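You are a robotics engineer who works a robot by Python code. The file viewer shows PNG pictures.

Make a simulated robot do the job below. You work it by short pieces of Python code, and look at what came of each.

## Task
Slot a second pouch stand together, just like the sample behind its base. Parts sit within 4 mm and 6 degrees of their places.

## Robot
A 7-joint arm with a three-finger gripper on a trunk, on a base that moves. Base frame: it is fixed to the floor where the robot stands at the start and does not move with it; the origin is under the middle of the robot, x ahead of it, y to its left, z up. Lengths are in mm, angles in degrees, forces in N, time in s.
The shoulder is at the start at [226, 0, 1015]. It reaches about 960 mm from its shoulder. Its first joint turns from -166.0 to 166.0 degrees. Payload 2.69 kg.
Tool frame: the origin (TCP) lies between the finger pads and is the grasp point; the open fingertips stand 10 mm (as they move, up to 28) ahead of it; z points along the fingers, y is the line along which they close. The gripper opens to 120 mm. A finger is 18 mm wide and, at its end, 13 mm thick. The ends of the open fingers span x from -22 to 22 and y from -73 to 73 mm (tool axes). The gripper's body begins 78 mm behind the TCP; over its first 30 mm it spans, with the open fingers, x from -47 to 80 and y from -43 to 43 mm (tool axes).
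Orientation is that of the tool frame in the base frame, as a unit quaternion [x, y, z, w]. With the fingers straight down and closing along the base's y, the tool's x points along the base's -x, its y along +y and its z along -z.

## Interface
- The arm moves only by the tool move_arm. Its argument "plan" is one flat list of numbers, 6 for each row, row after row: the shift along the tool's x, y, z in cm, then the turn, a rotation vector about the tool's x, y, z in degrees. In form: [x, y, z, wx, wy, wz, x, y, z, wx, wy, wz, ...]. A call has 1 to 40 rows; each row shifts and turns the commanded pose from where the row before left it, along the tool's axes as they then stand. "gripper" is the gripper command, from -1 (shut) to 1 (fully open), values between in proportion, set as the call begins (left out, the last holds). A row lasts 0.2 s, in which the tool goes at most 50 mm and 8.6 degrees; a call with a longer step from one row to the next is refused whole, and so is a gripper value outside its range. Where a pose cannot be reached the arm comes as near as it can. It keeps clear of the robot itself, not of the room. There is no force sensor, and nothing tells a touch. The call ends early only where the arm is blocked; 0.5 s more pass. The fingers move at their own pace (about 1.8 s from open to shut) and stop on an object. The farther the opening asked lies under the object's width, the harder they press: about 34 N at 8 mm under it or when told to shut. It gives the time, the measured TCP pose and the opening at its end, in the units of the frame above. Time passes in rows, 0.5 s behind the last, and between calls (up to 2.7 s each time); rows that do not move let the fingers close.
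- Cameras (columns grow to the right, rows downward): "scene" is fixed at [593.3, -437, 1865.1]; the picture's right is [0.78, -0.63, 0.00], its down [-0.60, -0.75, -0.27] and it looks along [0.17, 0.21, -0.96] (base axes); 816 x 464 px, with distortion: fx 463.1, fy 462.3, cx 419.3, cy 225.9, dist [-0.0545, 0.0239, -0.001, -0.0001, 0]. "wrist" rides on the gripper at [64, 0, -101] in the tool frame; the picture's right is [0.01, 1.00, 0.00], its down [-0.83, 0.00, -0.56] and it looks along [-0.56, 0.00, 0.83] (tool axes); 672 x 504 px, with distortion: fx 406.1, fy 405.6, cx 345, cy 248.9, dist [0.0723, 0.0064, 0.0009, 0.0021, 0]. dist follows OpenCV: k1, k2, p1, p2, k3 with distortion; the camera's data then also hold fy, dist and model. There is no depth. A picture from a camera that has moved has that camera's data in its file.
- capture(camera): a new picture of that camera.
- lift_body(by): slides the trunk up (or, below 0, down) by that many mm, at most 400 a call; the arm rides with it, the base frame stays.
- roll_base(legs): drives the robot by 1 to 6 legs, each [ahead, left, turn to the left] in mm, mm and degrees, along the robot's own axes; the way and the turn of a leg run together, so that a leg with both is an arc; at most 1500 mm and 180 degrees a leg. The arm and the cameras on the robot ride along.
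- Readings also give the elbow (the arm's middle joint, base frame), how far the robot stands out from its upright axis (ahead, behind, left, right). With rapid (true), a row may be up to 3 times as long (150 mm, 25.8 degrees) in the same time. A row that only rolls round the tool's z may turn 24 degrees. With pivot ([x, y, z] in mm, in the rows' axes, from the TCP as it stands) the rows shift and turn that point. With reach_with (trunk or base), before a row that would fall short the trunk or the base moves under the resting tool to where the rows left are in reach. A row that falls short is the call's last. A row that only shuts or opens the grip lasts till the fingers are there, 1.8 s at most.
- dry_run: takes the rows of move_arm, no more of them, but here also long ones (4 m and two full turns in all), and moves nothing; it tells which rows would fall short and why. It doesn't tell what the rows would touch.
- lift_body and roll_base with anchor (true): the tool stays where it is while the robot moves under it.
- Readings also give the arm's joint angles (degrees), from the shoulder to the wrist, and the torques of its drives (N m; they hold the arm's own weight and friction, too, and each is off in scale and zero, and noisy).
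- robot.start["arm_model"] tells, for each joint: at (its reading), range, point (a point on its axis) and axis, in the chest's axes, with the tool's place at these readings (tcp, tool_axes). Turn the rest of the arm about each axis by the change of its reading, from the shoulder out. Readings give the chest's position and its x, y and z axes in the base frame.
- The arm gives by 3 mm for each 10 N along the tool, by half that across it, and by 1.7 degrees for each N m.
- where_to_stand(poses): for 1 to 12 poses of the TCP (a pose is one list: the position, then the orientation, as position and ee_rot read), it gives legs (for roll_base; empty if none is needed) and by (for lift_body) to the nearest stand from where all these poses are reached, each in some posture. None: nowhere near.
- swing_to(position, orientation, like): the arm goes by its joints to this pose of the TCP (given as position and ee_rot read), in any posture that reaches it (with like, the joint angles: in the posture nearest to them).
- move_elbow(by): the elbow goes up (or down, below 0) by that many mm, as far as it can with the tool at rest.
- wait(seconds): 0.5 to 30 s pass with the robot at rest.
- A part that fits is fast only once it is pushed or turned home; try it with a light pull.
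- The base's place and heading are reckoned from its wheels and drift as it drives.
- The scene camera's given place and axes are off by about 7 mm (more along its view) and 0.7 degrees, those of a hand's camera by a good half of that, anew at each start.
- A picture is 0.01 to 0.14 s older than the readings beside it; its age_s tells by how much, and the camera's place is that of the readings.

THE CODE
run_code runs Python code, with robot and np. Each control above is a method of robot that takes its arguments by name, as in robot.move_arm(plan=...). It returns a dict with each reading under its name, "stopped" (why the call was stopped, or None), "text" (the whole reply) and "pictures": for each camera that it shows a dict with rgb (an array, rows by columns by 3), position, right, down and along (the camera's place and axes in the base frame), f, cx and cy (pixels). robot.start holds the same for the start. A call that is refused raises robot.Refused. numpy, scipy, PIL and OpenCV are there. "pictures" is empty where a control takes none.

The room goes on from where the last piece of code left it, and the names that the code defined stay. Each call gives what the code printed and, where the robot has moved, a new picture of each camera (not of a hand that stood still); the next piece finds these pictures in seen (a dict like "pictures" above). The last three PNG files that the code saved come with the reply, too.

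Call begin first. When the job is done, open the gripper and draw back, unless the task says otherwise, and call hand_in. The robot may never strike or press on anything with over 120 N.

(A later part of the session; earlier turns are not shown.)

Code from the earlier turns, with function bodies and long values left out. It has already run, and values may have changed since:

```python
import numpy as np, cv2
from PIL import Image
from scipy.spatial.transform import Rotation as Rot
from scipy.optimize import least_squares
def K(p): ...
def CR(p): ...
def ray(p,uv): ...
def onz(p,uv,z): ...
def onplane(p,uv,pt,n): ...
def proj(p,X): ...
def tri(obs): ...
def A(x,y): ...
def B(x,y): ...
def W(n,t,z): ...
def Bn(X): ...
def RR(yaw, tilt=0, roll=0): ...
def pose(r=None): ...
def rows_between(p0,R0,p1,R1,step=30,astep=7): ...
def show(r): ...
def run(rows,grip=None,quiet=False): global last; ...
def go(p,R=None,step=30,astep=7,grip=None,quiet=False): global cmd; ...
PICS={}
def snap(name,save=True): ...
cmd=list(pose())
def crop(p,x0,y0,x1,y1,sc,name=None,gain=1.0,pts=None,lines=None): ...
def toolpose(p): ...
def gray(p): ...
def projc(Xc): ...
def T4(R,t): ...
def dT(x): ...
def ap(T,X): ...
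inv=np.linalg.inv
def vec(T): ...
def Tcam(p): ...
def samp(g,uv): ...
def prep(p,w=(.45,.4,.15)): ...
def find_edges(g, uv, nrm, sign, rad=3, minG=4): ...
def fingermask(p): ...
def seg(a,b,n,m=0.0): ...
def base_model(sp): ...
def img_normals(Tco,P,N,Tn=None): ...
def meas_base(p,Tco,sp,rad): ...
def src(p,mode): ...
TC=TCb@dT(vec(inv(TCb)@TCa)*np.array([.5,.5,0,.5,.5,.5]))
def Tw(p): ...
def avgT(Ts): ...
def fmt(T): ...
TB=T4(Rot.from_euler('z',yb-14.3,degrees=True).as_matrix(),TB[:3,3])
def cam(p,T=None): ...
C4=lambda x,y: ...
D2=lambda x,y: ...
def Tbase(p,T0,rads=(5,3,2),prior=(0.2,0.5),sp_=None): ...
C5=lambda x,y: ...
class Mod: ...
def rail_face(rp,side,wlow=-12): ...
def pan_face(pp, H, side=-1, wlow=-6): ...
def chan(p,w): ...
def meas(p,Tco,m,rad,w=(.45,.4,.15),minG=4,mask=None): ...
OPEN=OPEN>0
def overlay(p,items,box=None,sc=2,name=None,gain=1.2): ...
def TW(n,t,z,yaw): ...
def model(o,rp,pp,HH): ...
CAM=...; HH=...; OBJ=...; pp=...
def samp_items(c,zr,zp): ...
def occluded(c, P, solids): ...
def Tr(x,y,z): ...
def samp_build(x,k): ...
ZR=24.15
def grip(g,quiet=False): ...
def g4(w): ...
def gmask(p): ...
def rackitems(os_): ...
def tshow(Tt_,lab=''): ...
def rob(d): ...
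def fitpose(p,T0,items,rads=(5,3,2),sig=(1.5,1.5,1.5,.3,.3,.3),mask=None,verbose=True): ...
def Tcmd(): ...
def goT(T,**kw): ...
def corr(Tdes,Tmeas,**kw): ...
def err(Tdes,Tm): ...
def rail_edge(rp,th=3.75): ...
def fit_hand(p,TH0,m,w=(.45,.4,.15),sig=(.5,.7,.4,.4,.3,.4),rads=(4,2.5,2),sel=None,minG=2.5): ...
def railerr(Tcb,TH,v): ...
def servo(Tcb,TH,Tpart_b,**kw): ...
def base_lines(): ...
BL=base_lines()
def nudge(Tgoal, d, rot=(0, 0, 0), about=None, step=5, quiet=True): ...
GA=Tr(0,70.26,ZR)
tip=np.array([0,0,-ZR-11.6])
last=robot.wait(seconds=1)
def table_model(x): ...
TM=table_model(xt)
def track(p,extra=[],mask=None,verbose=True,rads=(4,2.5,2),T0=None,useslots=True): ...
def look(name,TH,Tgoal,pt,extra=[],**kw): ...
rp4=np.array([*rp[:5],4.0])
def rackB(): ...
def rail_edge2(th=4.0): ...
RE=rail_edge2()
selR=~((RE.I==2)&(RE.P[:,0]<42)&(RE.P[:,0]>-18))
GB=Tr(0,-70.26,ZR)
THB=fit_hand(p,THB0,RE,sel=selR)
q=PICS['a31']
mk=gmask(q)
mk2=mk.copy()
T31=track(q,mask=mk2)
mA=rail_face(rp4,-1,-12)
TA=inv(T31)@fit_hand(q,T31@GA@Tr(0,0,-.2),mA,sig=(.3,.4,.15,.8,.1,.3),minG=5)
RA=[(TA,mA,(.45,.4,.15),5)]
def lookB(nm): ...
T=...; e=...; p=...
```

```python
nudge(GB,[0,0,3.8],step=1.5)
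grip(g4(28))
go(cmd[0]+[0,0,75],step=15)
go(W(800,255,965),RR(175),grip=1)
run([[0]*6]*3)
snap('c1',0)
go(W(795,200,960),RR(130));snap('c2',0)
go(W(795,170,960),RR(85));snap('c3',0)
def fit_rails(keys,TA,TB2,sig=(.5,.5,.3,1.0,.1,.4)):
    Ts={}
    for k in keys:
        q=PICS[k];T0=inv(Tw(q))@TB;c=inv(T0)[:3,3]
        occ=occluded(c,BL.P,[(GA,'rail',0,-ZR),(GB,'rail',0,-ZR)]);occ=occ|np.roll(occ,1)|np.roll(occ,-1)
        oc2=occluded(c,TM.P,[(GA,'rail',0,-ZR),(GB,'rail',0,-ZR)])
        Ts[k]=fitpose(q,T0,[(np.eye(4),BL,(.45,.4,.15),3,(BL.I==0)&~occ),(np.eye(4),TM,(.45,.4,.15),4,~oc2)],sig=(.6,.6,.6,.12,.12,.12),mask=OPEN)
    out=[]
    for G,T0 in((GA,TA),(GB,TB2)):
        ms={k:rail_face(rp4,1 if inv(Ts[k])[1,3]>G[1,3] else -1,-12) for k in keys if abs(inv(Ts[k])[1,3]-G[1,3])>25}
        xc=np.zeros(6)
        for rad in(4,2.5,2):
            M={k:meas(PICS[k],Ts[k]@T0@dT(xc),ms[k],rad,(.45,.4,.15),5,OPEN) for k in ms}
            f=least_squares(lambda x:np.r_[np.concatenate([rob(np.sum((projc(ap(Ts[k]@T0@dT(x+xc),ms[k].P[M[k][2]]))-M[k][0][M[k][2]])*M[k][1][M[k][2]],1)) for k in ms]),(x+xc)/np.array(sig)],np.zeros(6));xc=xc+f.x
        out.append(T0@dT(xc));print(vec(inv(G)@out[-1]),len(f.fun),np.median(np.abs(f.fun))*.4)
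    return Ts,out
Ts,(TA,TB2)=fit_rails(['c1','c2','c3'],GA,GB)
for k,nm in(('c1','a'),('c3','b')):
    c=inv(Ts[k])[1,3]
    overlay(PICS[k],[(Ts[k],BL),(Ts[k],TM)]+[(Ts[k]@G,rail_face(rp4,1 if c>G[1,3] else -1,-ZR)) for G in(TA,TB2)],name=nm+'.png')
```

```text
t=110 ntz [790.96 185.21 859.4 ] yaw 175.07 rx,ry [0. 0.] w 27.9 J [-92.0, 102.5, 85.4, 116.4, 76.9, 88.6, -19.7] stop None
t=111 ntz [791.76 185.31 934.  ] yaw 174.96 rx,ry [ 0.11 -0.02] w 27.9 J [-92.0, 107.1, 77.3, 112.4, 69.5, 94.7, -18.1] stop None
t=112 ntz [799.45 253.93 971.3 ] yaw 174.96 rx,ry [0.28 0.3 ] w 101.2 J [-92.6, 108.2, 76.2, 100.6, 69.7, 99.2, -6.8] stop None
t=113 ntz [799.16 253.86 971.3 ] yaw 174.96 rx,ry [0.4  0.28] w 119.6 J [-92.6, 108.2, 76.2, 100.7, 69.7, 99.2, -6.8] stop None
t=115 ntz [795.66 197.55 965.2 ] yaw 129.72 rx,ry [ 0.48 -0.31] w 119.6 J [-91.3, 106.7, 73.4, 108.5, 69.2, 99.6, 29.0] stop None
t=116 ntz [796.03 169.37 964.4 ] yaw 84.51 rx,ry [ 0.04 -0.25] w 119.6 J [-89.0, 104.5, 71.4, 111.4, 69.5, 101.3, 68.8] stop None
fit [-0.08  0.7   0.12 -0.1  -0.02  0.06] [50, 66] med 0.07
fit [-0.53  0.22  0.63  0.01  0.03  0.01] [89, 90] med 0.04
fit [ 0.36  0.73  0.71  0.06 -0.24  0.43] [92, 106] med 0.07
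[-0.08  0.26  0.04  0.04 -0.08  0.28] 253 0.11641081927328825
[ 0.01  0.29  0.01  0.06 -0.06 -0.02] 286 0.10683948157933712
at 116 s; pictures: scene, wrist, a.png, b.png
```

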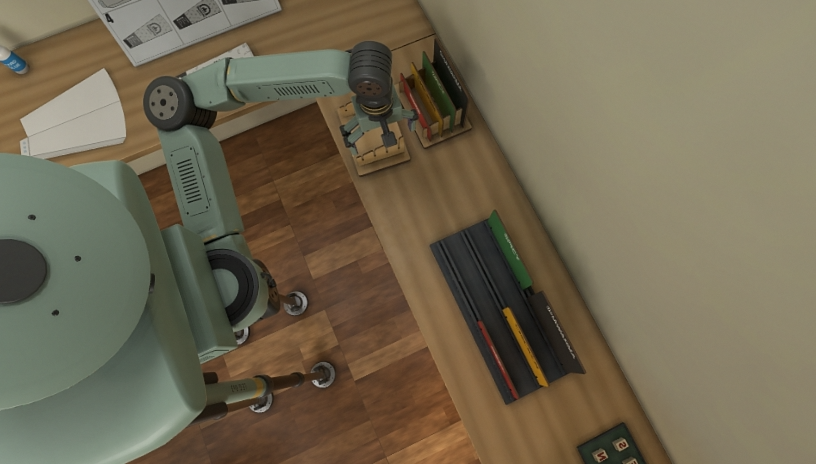

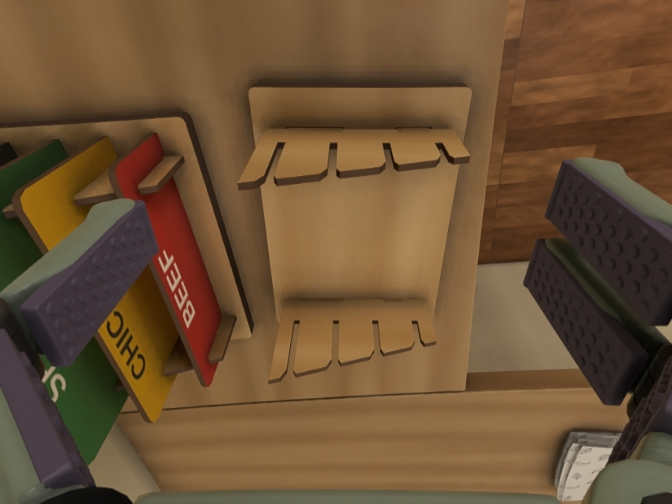

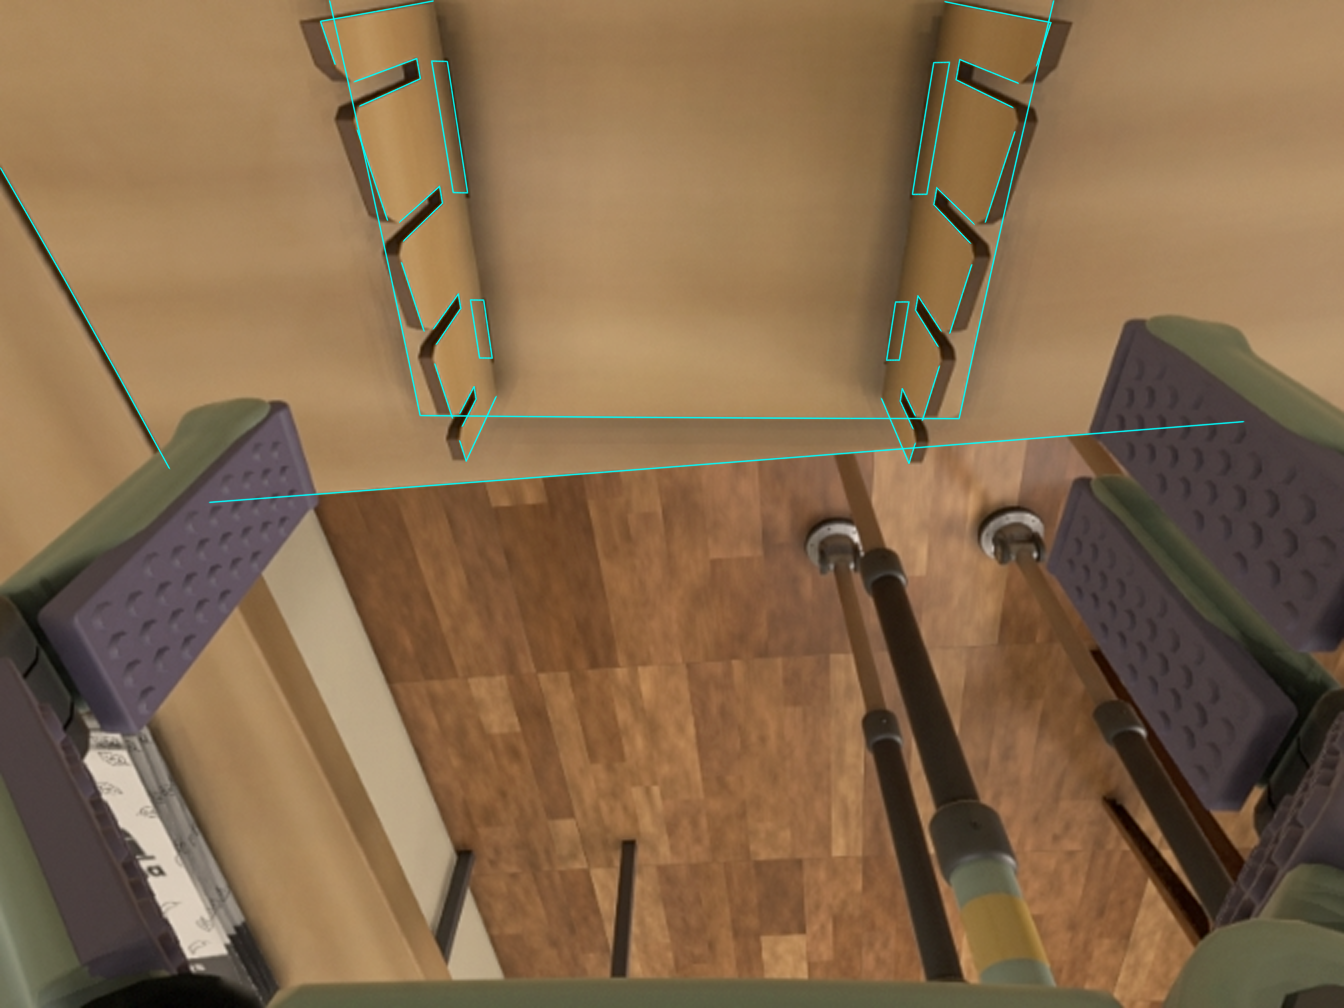

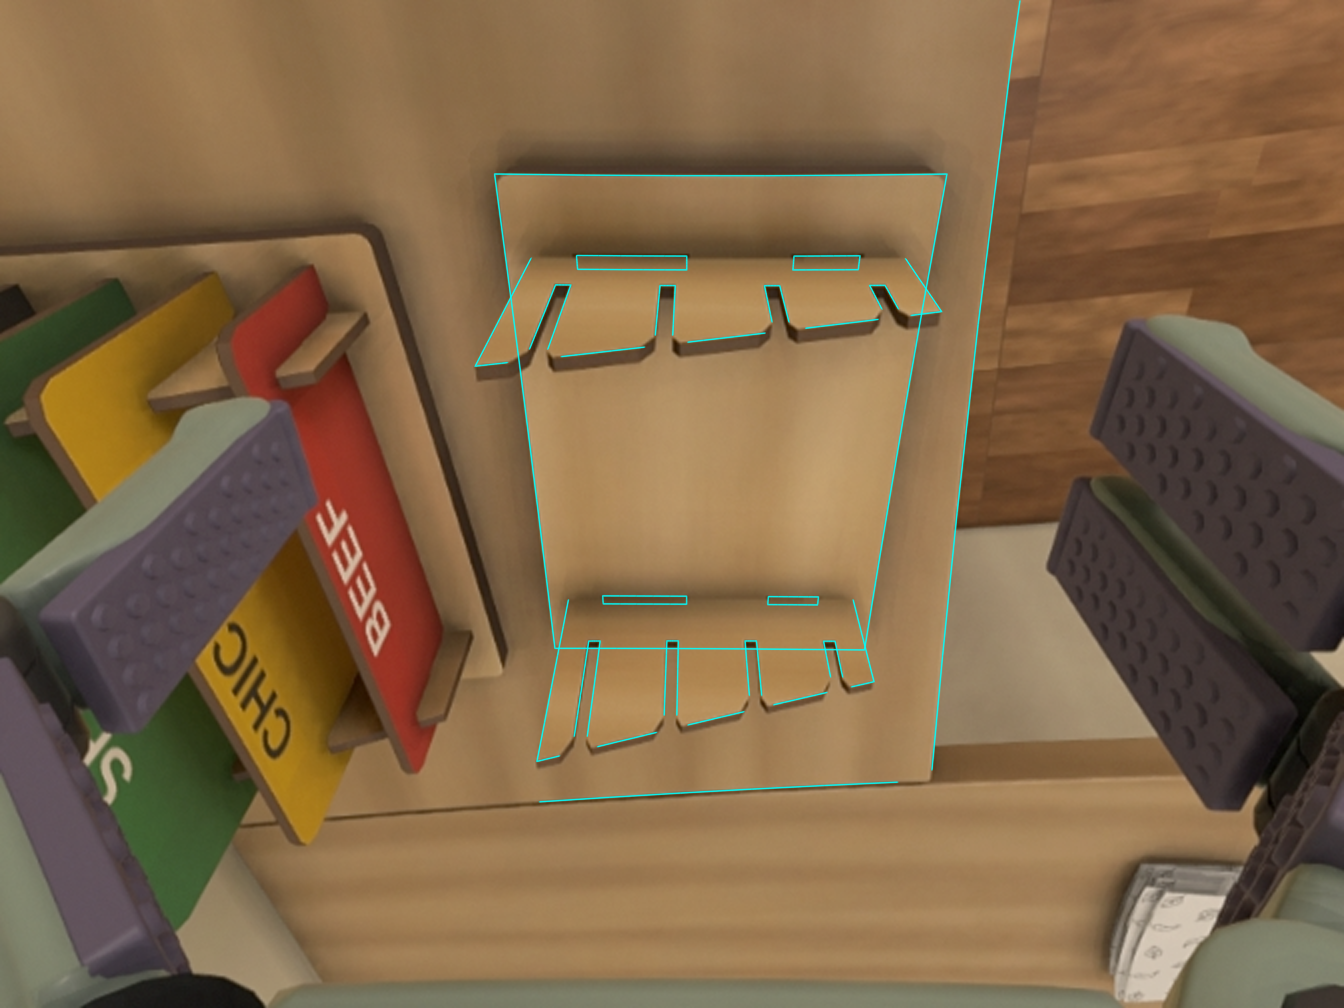

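```python
def rectify(p,Tco,f3,x0,x1,y0,y1,sc=20,gain=1.3):
    xs=np.arange(x0,x1,1/sc);ys=np.arange(y1,y0,-1/sc);X,Y=np.meshgrid(xs,ys)
    P=f3(X.ravel(),Y.ravel());uv=projc(ap(Tco,P)).reshape(X.shape+(2,)).astype(np.float32)
    im=cv2.remap(p['rgb'],uv[...,0],uv[...,1],cv2.INTER_CUBIC)
    return np.clip(255*(im/255.)**(1/gain),0,255).astype(np.uint8)
def grid(im,sc,st=2):
    im=im.copy();im[::sc*st,::4]=255;im[::4,::sc*st]=255;return im
f3=lambda x,y:np.stack([np.full_like(x,-1.85),x,y],1)
ims=[]
for k,o,sg in(('r3','grn',1),('r3','grn',-1),('r3','yel',1),('r5','yel',1)):
    H=HH[o];im=rectify(PICS[k],inv(CAM[k])@OBJ[o],lambda x,y:f3(sg*x,y),76.15,92.15,H-12,H+4,22)
    ims.append(grid(im,22))
Image.fromarray(np.hstack(ims)).save('a.png')
```

```text
at 116 s; pictures: a.png
```

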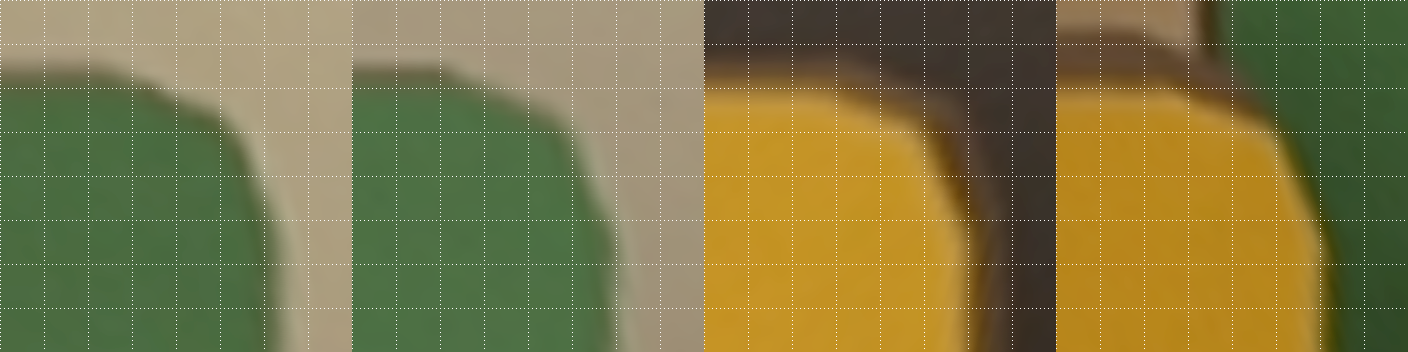

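```python
W2=88.15;ZP=24.1
def pan_edge(H,th=4.0):
    m=Mod();r_=7.;c_=r_*(1-np.sqrt(.5))
    for s_ in(1,-1):
        u=s_*th/2
        m.add((u,-W2,-ZP),(u,-W2,H-r_),16,(s_,0,0),0,3,1)
        m.add((u,-W2+r_,H),(u,-62,H),10,(s_,0,0),0,1,2)
        m.add((u,5,H),(u,W2-r_,H),16,(s_,0,0),0,1,2)
        m.add((u,-62,H),(u,5,H),10,(s_,0,0),0,1,9)
    def tr(v,w,hw,n,tag): m.add((-hw,v,w),(hw,v,w),n,(0,np.sign(v),0.3),0,0.1,tag)
    tr(-W2,-ZP,.9,4,4);tr(-W2,H-r_,1.2,4,3);tr(-W2+c_,H-c_,1.2,4,5);tr(-W2+r_,H,1.2,4,7);tr(W2-c_,H-c_,.8,5,6)
    return m.done()
def GP(o,off=35,dep=6): return T4(np.array([[0,-1,0],[-1,0,0],[0,0,-1.]]).T,[0,-off,HH[o]-dep])
OBJ['red']=TW(830.8,-351.5,832.6,0.65);OBJ['yel']=TW(892.9,-350.7,832.6,0.65);OBJ['grn']=TW(953.0,-153.6,832.6,0.65);OBJ['blk']=TW(955.1,-350.0,832.6,0.65)
o='red';PE=pan_edge(HH[o]);Td=OBJ[o]@GP(o);tshow(Td)
go(W(800,0,1010),RR(90),grip=g4(28))
goT(Tr(0,0,140)@Td)
goT(Tr(0,0,45)@Td,step=20)
BRN=(1,-.3,-.7)
def rackP(o,others): return rackitems(others)+[(OBJ[o],pan_edge(HH[o]),BRN,2.5)]
p=snap('d1',0);T=fitpose(p,inv(Tw(p)),rackP(o,['yel']),sig=(.7,.7,.7,.12,.12,.12),mask=gmask(p));print(err(Tr(0,0,45)@Td,inv(T)@inv(TC)))
overlay(p,[(T@OBJ['yel'],pan_face(pp,HH['yel'])),(T@OBJ[o],PE)],(0,0,460,480),3,'a.png',1.4);
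```

```text
ntz [ 831.2  -386.5   860.99] yaw 90.65 rx,ry [0. 0.]
t=118 ntz [ 800.05   -2.67 1012.8 ] yaw 89.92 rx,ry [-0.08 -0.64] w 28.4 J [-72.4, 113.7, 65.9, 116.0, 58.3, 99.7, 38.9] stop None
t=121 ntz [ 827.58 -388.01 1002.5 ] yaw 90.40 rx,ry [ 0.01 -0.57] w 28.4 J [-7.1, 115.8, 83.1, 86.7, 64.5, 98.2, 6.9] stop None
t=122 ntz [ 829.69 -388.61  906.2 ] yaw 90.33 rx,ry [ 0.19 -0.43] w 28.4 J [-8.4, 109.3, 89.2, 94.3, 70.9, 89.8, 3.9] stop None
fit [ 0.18 -0.79  0.1  -0.05 -0.08 -0.03] [37, 112] med 0.14
[ 1.37  0.92 -0.31  0.14 -0.44  0.4 ]
at 122 s; pictures: scene, wrist, a.png
```

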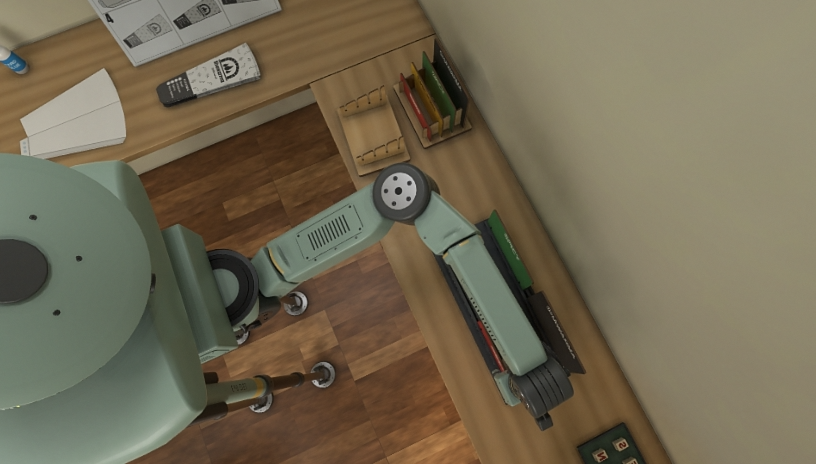

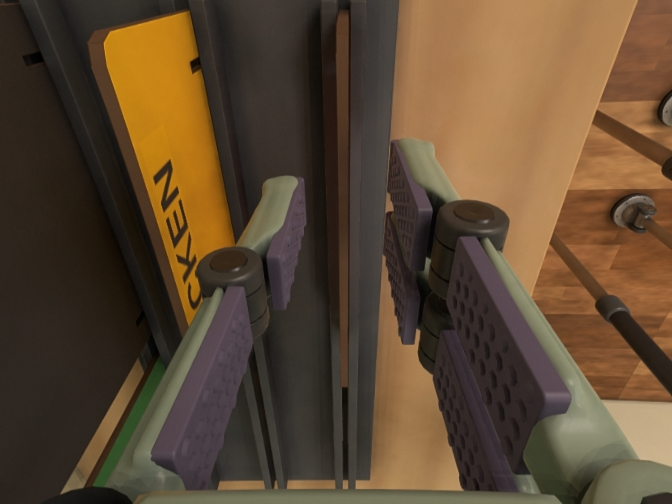

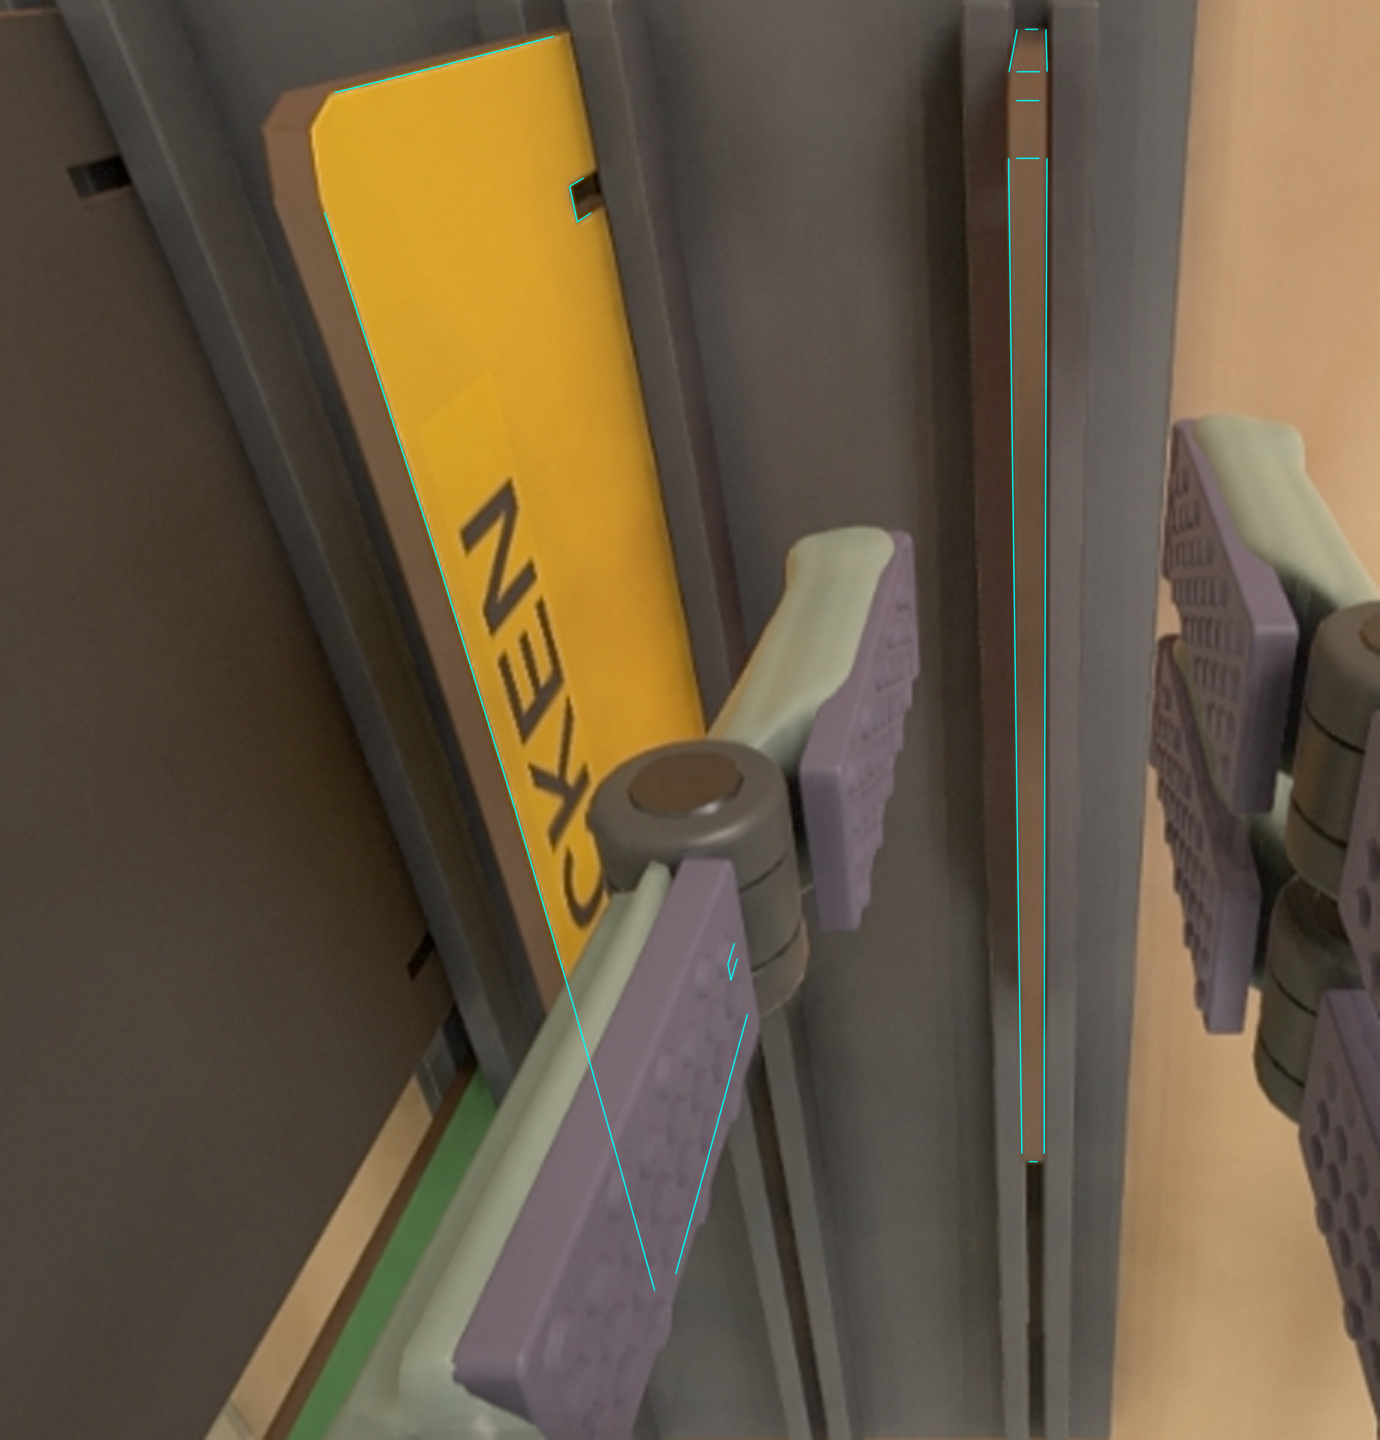

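```python
def soft(Td,Tm,g=0.6):
    Tm=Tm.copy();Tm[:3,:3]=(Rot.from_matrix(Td[:3,:3])*Rot.from_rotvec(g*Rot.from_matrix(Td[:3,:3].T@Tm[:3,:3]).as_rotvec())).as_matrix();return Tm
def descend_grasp(o,others,T,Td,nm):
    corr(Td,soft(Td,inv(T)@inv(TC)),step=10)
    for i in range(3):
        p=snap(nm,0);T=fitpose(p,inv(Tw(p)),rackP(o,others),sig=(.7,.7,.7,.12,.12,.12),mask=gmask(p));e=err(Td,inv(T)@inv(TC));print('grasp err',e)
        if abs(e[1])<0.45 and -1.5<e[0]<2.5 and abs(e[5])<0.3: break
        goT(Tcmd()@dT(-e*np.array([.5,.6,0,0,0,.5])),step=2)
    return p,T,e
p,T,e=descend_grasp(o,['yel'],T,Td,'d2')
TH0=T@OBJ[o]
grip(-1)
p=snap('d3',0);selP=PE.I!=9
TH=fit_hand(p,TH0,PE,w=BRN,sel=selP,sig=(.7,.4,.4,.2,.4,.4))
overlay(p,[(TH,PE)],(200,0,500,500),2,'a.png',1.4);
```

```text
t=124 ntz [ 830.29 -386.49  861.7 ] yaw 90.81 rx,ry [0. 0.] w 28.4 J [-8.8, 106.1, 92.4, 96.5, 74.2, 85.9, 2.6] stop None
fit [ 0.6  -0.24 -0.85 -0.1   0.06  0.01] [34, 108] med 0.13
grasp err [-0.19 -0.31 -0.37  0.06  0.07 -0.1 ]
t=125 ntz [ 830.26 -386.4   861.6 ] yaw 90.81 rx,ry [0. 0.] w 4.0 J [-8.9, 106.1, 92.4, 96.5, 74.2, 85.9, 2.6] stop None
hand [-0.04 -0.1   0.23  0.09 -0.06  0.22] 88 {1: -0.52, 2: -0.33, 4: 0.49, 6: 0.03}
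at 125 s; pictures: scene, wrist, a.png
```

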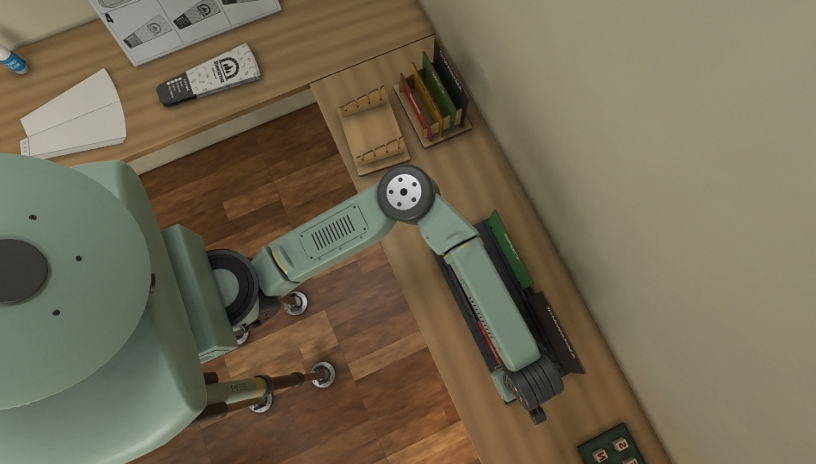

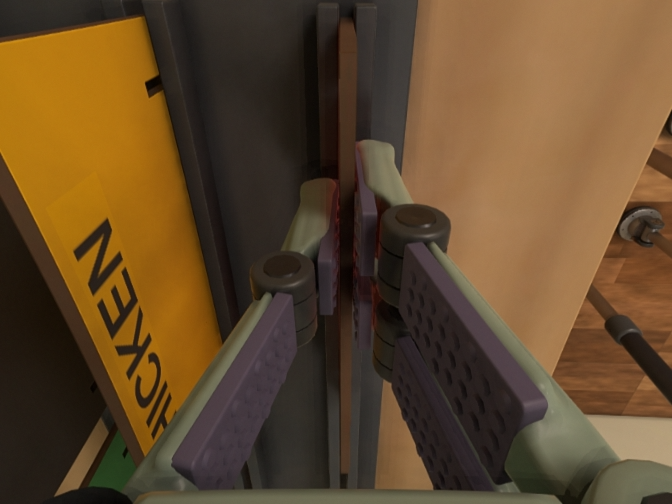

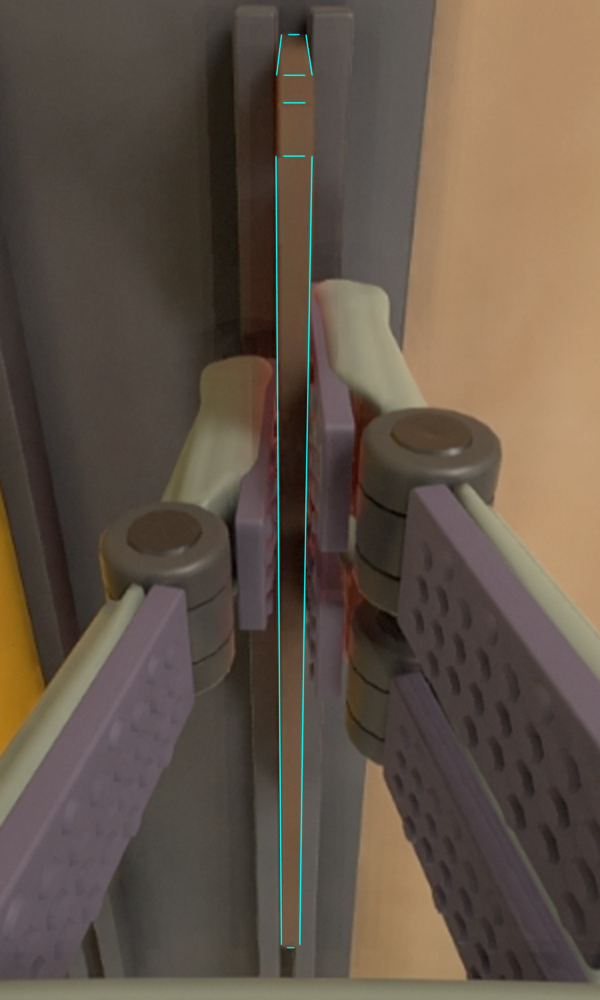

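```python
PIT=30.1
def carry(o,i,TH,hover):
    go(cmd[0]+[0,0,30],step=6)
    G=Tr((i-1.5)*PIT,0.15,ZR)
    Td=TB@G@inv(TH)@inv(TC)
    ztop=max(Td[2,3]+hover+45,cmd[0][2]+100)
    go([cmd[0][0],cmd[0][1],ztop],step=20)
    return G,Td,ztop
G,Td,ztop=carry(o,0,TH,70)
go(W(790,-60,ztop),RR(88),step=30)
p=snap('d4',0);TH=fit_hand(p,TH0,PE,sel=selP,sig=(.7,.4,.4,.2,.4,.4))
Tq=Td.copy();Tq[2,3]=ztop;goT(Tq,step=30)
goT(Tr(0,0,70)@Td,step=15)
p=snap('d5',0);TH5=fit_hand(p,TH0,PE,sel=selP,sig=(.7,.4,.4,.2,.4,.4))
HP=np.zeros((504,672),np.uint8)
cv2.fillPoly(HP,[np.array([(331,0),(363,0),(363,135),(400,135),(418,198),(456,210),(456,255),(530,350),(600,440),(672,470),(672,504),(60,504),(120,480),(245,300),(245,255),(280,240),(296,175),(331,172)])],1)
HP=HP>0
mR=rail_face(rp4,-1,-12)
PLACED=[]
def trackP(p,verbose=True,placed=None):
    T0=inv(Tw(p))@TB;c=inv(T0)[:3,3]
    sol_=[(TA,'rail',0,-ZR),(TB2,'rail',0,-ZR)];pl=[(g,'pan',HH[o_],-ZP) for o_,g in PLACED]
    def vis(P,s_): 
        oc=occluded(c,P,s_);return ~(oc|np.roll(oc,1)|np.roll(oc,-1))
    items=[(np.eye(4),BL,(.45,.4,.15),3,(BL.I==0)&vis(BL.P,sol_+pl)),(np.eye(4),TM,(.45,.4,.15),4,vis(TM.P,sol_+pl))]
    for j,Tr_ in enumerate((TA,TB2)):
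        s_=~occluded(c,ap(Tr_,mR.P),[sol_[1-j]]+pl)
        for o_,g in PLACED: s_&=np.abs(mR.P[:,0]-g[0,3])>4
        items.append((Tr_,mR,(.45,.4,.15),5,s_))
    return fitpose(p,T0,items,rads=(4,2.5,2),sig=(1.,1.,1.,.12,.12,.12),mask=HP,verbose=verbose)
def lookP(nm,verbose=True):
    p=snap(nm,0);T=trackP(p,verbose)
    E=inv(G)@inv(T)@TH;e=vec(E);pts=np.array([[0,0,-ZP],[0,-70.26,-ZP],[0,70.26,-ZP]]);d=ap(E,pts)-pts;e[:3]=d[0]
    lag=ap(inv(TB@G),cmd[0][None])[0]-ap(inv(G),(inv(T)@inv(TC))[:3,3][None])[0]
    print(nm,'err',e,'u near/far',d[1:,0],'lag',lag,'tq',last['joint torques'][1:3]);return p,T,e,lag
TH=TH5
p,T,e,lag=lookP('d5')
def ovP(p,T,name='a.png'): overlay(p,[(TH,PE),(T,BL),(T,TM),(T@TA,mR),(T@TB2,mR)],name=name)
ovP(p,T)
```

```text
t=126 ntz [ 831.57 -386.27  892.6 ] yaw 90.81 rx,ry [0. 0.] w 4.0 J [-8.9, 108.2, 90.1, 95.2, 71.9, 88.3, 3.3] stop None
t=128 ntz [ 830.58 -386.01  992.  ] yaw 90.81 rx,ry [0. 0.] w 4.0 J [-8.0, 114.9, 83.4, 88.0, 65.1, 96.8, 6.3] stop None
t=131 ntz [789.16 -61.17 993.3 ] yaw 87.72 rx,ry [-0.14 -0.39] w 4.0 J [-62.2, 106.5, 63.6, 120.1, 61.9, 103.4, 27.3] stop None
hand [ 0.25 -0.01  0.11  0.08 -0.69  0.16] 97 {1: 0.01, 2: -0.02, 4: -0.0, 5: -0.03, 6: -0.02}
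t=133 ntz [747.76 222.28 994.7 ] yaw 84.76 rx,ry [0. 0.] w 4.0 J [-99.0, 106.7, 68.2, 110.1, 66.3, 103.6, 78.2] stop None
t=135 ntz [747.45 222.72 939.3 ] yaw 84.76 rx,ry [0. 0.] w 4.0 J [-99.8, 102.6, 73.2, 114.7, 71.4, 99.5, 77.0] stop None
hand [ 0.26  0.    0.11  0.1  -0.71  0.16] 97 {1: -0.02, 2: -0.05, 4: 0.01, 5: -0.04, 6: -0.01}
fit [-0.12 -0.23 -0.24  0.07 -0.02  0.01] [44, 19, 32, 82] med 0.11
d5 err [ 1.17 -1.88 73.54  0.27 -0.65 -0.34] u near/far [0.75 1.59] lag [-0.42  2.24 -3.5 ] tq [12.93, -11.81]
at 135 s; pictures: scene, wrist, a.png
```

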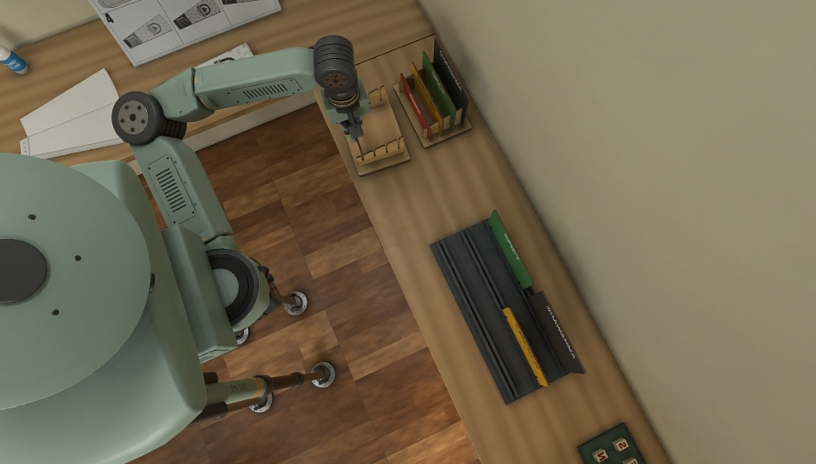

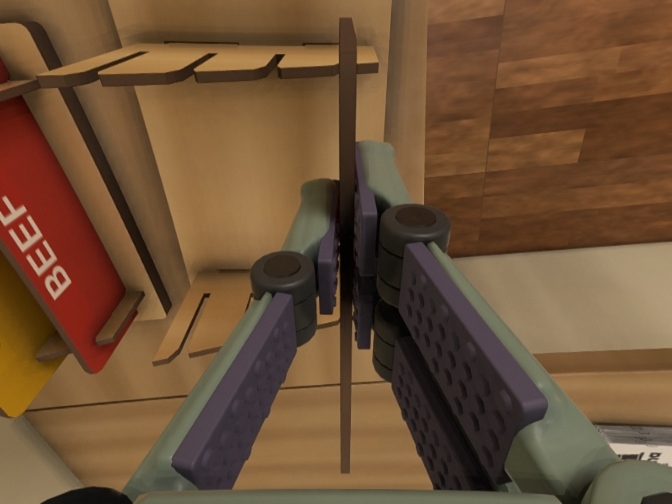

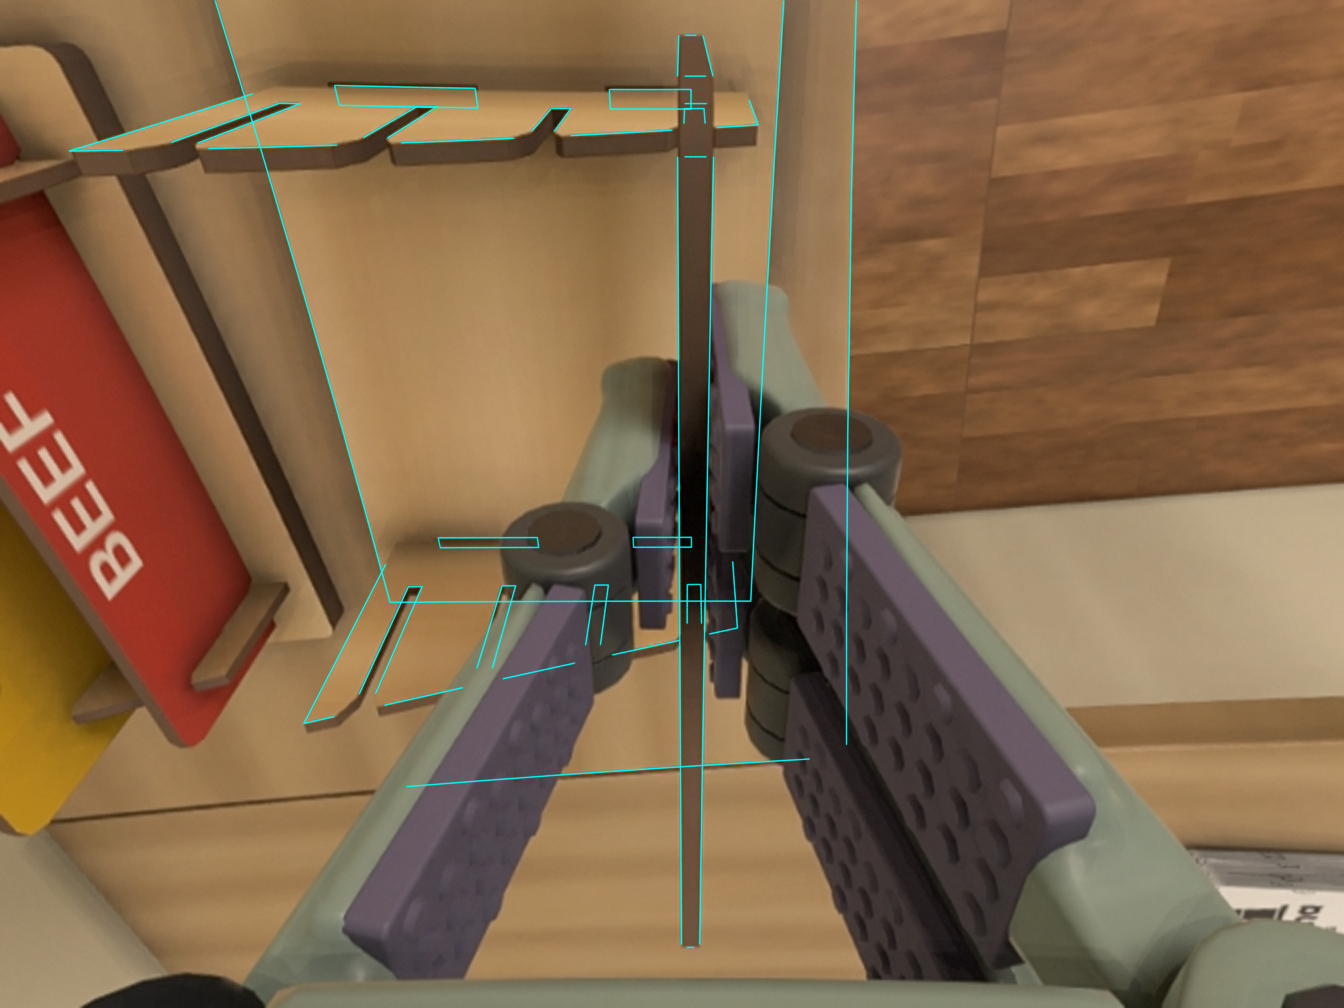

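```python
def botw(T): return ap(TB@inv(T)@TH,np.array([[0,0,-ZP]]))[0]
def step(e,T,z,gt=.6,gr=.0,st=4,gy=None):
    gy=gr if gy is None else gy
    nudge(G,[-e[0]*gt,-e[1]*gt,z-e[2]],(-e[3]*gr,-e[4]*gr,-e[5]*gy),about=botw(T),step=st)
step(e,T,62,.8,.6);p,T,e,lag=lookP('d6')
step(e,T,56,.6,.5);p,T,e,lag=lookP('d7')
step(e,T,52,.5,0);p,T,e,lag=lookP('d8')
```

```text
fit [ 0.5   0.78  0.05  0.04 -0.13  0.  ] [43, 18, 32, 85] med 0.10
d6 err [ 0.36 -0.19 61.81  0.29 -0.34  0.09] u near/far [0.47 0.24] lag [-0.64  2.2  -3.21] tq [13.1, -11.42]
fit [-0.51  0.1  -0.44 -0.01  0.06  0.01] [42, 18, 30, 83] med 0.10
d7 err [ 0.58  0.33 56.65  0.21 -0.49 -0.04] u near/far [0.53 0.62] lag [-0.74  1.84 -3.83] tq [13.03, -11.52]
fit [-0.72 -0.86 -0.17  0.01  0.05 -0.03] [42, 16, 31, 82] med 0.11
d8 err [ 0.5   0.23 51.96  0.21 -0.48 -0.07] u near/far [0.41 0.59] lag [-0.94  1.78 -3.79] tq [12.73, -11.35]
at 137 s; pictures: scene, wrist
```

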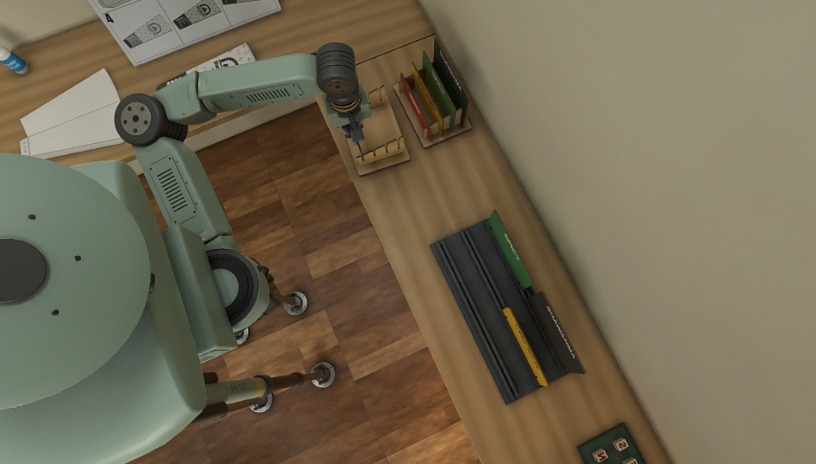

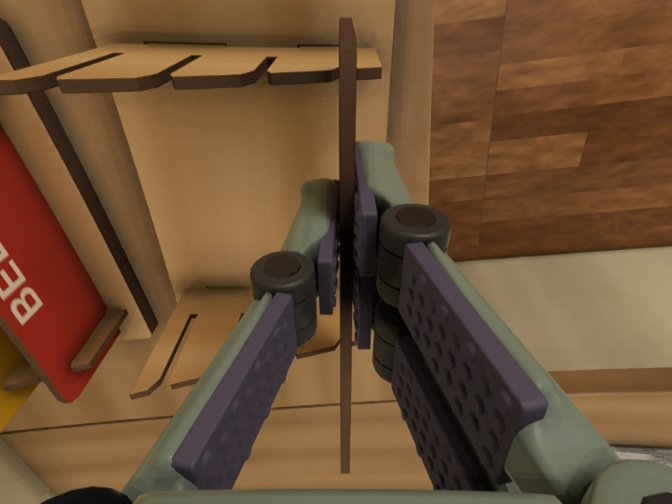

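```python
step(e,T,50.5,.6,.7,gy=0);p,T,e,lag=lookP('d9',0)
lag0=lag[2]
for z in(46,42,37,32,27.5):
    step(e,T,z,.45,0,st=2);p,T,e,lag=lookP('d10',0)
    if lag[2]<lag0-2.5: break
fit_hand(p,TH,PE,sel=selP);
```

```text
d9 err [ 0.11  0.15 50.77 -0.13  0.13 -0.04] u near/far [0.07 0.15] lag [-1.15  1.53 -4.17] tq [12.68, -11.28]
d10 err [-0.05  0.04 45.47 -0.12  0.16 -0.07] u near/far [-0.13  0.03] lag [-1.04  1.59 -3.63] tq [12.88, -11.23]
d10 err [-1.1   0.41 41.94 -0.1   0.14 -0.07] u near/far [-1.18 -1.02] lag [ 0.05  1.21 -3.57] tq [12.81, -11.12]
d10 err [-0.23  0.22 36.69 -0.1   0.22 -0.06] u near/far [-0.29 -0.16] lag [-0.41  1.23 -3.25] tq [13.14, -11.61]
d10 err [ 0.35 -0.2  32.65 -0.13  0.2   0.01] u near/far [0.36 0.33] lag [-0.91  1.51 -3.92] tq [12.69, -11.39]
d10 err [ 0.24 -0.25 27.24 -0.11  0.24  0.02] u near/far [0.27 0.22] lag [-1.    1.67 -3.65] tq [12.98, -11.29]
hand [ 0.01 -0.02 -0.03  0.01  0.02 -0.01] 96 {1: 0.02, 2: -0.05, 4: -0.0, 5: -0.02, 6: 0.01}
at 142 s; pictures: scene, wrist
```

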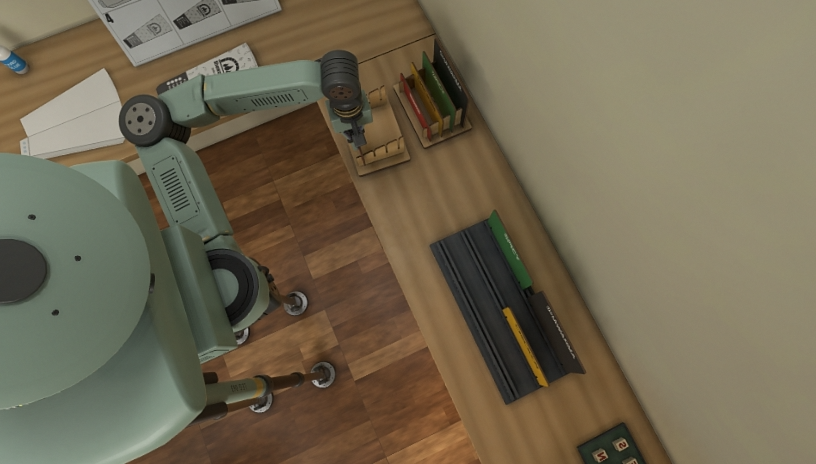

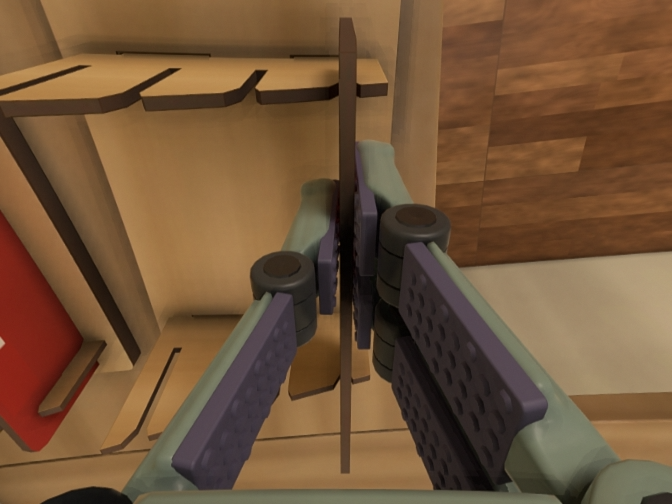

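```python
for z in(25,23,20.5,17,12,7,2):
    step(e,T,z,.35,0,st=1.5);p,T,e,lag=lookP('d11',0)
    if lag[2]<lag0-1.8: break
fit_hand(p,TH,PE,sel=selP);
```

```text
d11 err [ 0.23 -0.12 25.46 -0.1   0.25  0.03] u near/far [0.27 0.19] lag [-1.09  1.64 -4.1 ] tq [12.86, -11.25]
d11 err [ 0.19  0.03 23.   -0.08  0.23  0.03] u near/far [0.23 0.16] lag [-1.11  1.54 -4.09] tq [12.97, -11.1]
d11 err [ 0.15  0.08 20.46 -0.04  0.25  0.03] u near/far [0.19 0.11] lag [-1.15  1.52 -4.03] tq [13.13, -11.55]
d11 err [ 0.15  0.2  16.75 -0.08  0.18 -0.03] u near/far [0.12 0.19] lag [-1.1   1.35 -3.8 ] tq [13.28, -11.66]
d11 err [ 0.19  0.16 11.85 -0.12  0.08 -0.03] u near/far [0.16 0.23] lag [-1.11  1.27 -3.68] tq [12.72, -11.4]
d11 err [ 0.26  0.21  6.69 -0.02  0.01 -0.05] u near/far [0.2  0.32] lag [-1.17  1.26 -3.31] tq [13.58, -11.82]
d11 err [ 0.15 -0.14  2.   -0.09  0.15 -0.07] u near/far [0.07 0.24] lag [-1.27  1.47 -3.36] tq [12.99, -11.23]
hand [-0.02 -0.03  0.04 -0.04  0.03  0.03] 95 {1: 0.02, 2: -0.06, 4: -0.03, 5: -0.02, 6: -0.01}
at 148 s; pictures: scene, wrist
```

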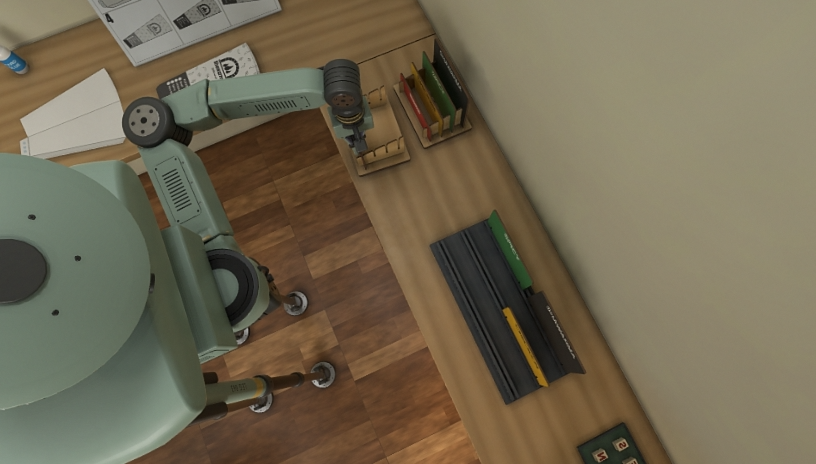

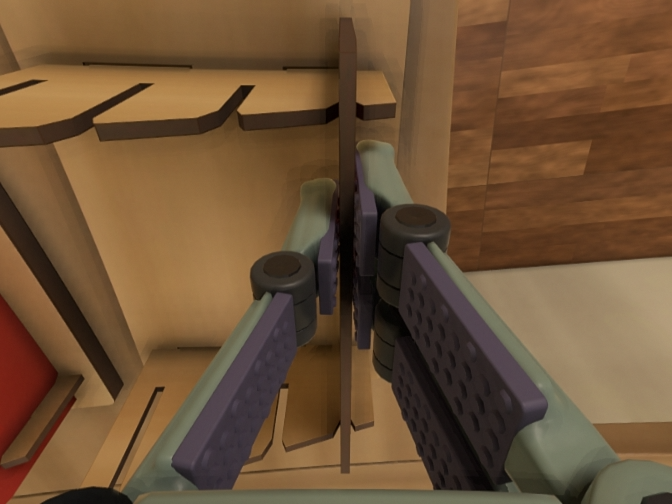

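```python
def seat_release(opening=18):
    global p,T,e,lag
    nudge(G,[0,0,-e[2]-1.5],step=1);p,T,e,lag=lookP('s1',0)
    nudge(G,[0,0,-2.5],step=1);p,T,e,lag=lookP('s2',0)
    if e[2]>1.0: print('NOT HOME');return False
    nudge(G,[0,0,3.3],step=1.5,quiet=True)
    grip(g4(opening));go(cmd[0]+[0,0,20],step=5);go(cmd[0]+[0,0,50],step=15)
    PLACED.append((o,G.copy()));return True
if seat_release():
    snap('e0')
    go([cmd[0][0],cmd[0][1],1020],step=25)
    o='yel';PE=pan_edge(HH[o]);Td=OBJ[o]@GP(o);tshow(Td)
    go(W(820,0,1020),RR(90),grip=g4(24))
    goT(Tr(0,0,135)@Td)
    goT(Tr(0,0,45)@Td,step=20)
    p=snap('e1',0);T=fitpose(p,inv(Tw(p)),rackP(o,[]),sig=(.7,.7,.7,.12,.12,.12),mask=gmask(p));print(err(Tr(0,0,45)@Td,inv(T)@inv(TC)))
    overlay(p,[(T@OBJ['blk'],pan_face(pp,HH['blk'])),(T@OBJ[o],PE)],(0,0,460,480),3,'a.png',1.4);
```

```text
s1 err [-0.25  0.19  0.19  0.1   0.3   0.03] u near/far [-0.22 -0.29] lag [-1.06  1.31 -4.93] tq [11.97, -9.34]
s2 err [-0.21  0.21  0.04  0.17  0.22 -0.01] u near/far [-0.22 -0.2 ] lag [-1.01  1.36 -7.24] tq [10.89, -7.44]
t=151 ntz [747.49 224.18 864.1 ] yaw 85.08 rx,ry [-1.06  0.51] w 18.0 J [-100.0, 97.5, 81.4, 117.8, 78.6, 94.9, 76.2] stop None
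t=152 ntz [746.76 223.78 885.  ] yaw 85.08 rx,ry [-1.06  0.51] w 18.0 J [-99.9, 98.9, 79.1, 116.9, 76.4, 96.3, 76.5] stop None
t=154 ntz [748.46 224.83 937.2 ] yaw 85.08 rx,ry [-0.9   0.48] w 18.0 J [-99.4, 102.4, 73.9, 113.9, 71.2, 100.0, 77.1] stop None
t=156 ntz [ 747.85  224.37 1022.3 ] yaw 85.08 rx,ry [-1.06  0.51] w 18.0 J [-97.9, 109.3, 66.6, 106.1, 63.4, 106.4, 79.1] stop None
 ntz [ 893.3  -385.7   887.08] yaw 90.65 rx,ry [0. 0.]
t=158 ntz [ 819.25   -1.9  1021.1 ] yaw 89.60 rx,ry [ 0.1 -0.5] w 24.0 J [-70.3, 115.2, 67.5, 111.6, 58.3, 99.8, 41.4] stop None
t=161 ntz [ 891.66 -388.39 1021.3 ] yaw 90.65 rx,ry [ 0.12 -0.34] w 24.0 J [-2.8, 114.7, 84.6, 71.8, 68.0, 102.6, 17.0] stop None
t=162 ntz [ 892.29 -387.62  931.5 ] yaw 90.49 rx,ry [ 0.37 -0.29] w 24.0 J [-5.6, 108.4, 88.5, 80.6, 72.4, 94.6, 13.6] stop None
fit [ 0.68 -0.16 -1.05 -0.05 -0.06  0.  ] [108] med 0.14
[ 1.25  0.15  0.71  0.22 -0.26  0.09]
at 162 s; pictures: scene, wrist, e0.png, a.png
```

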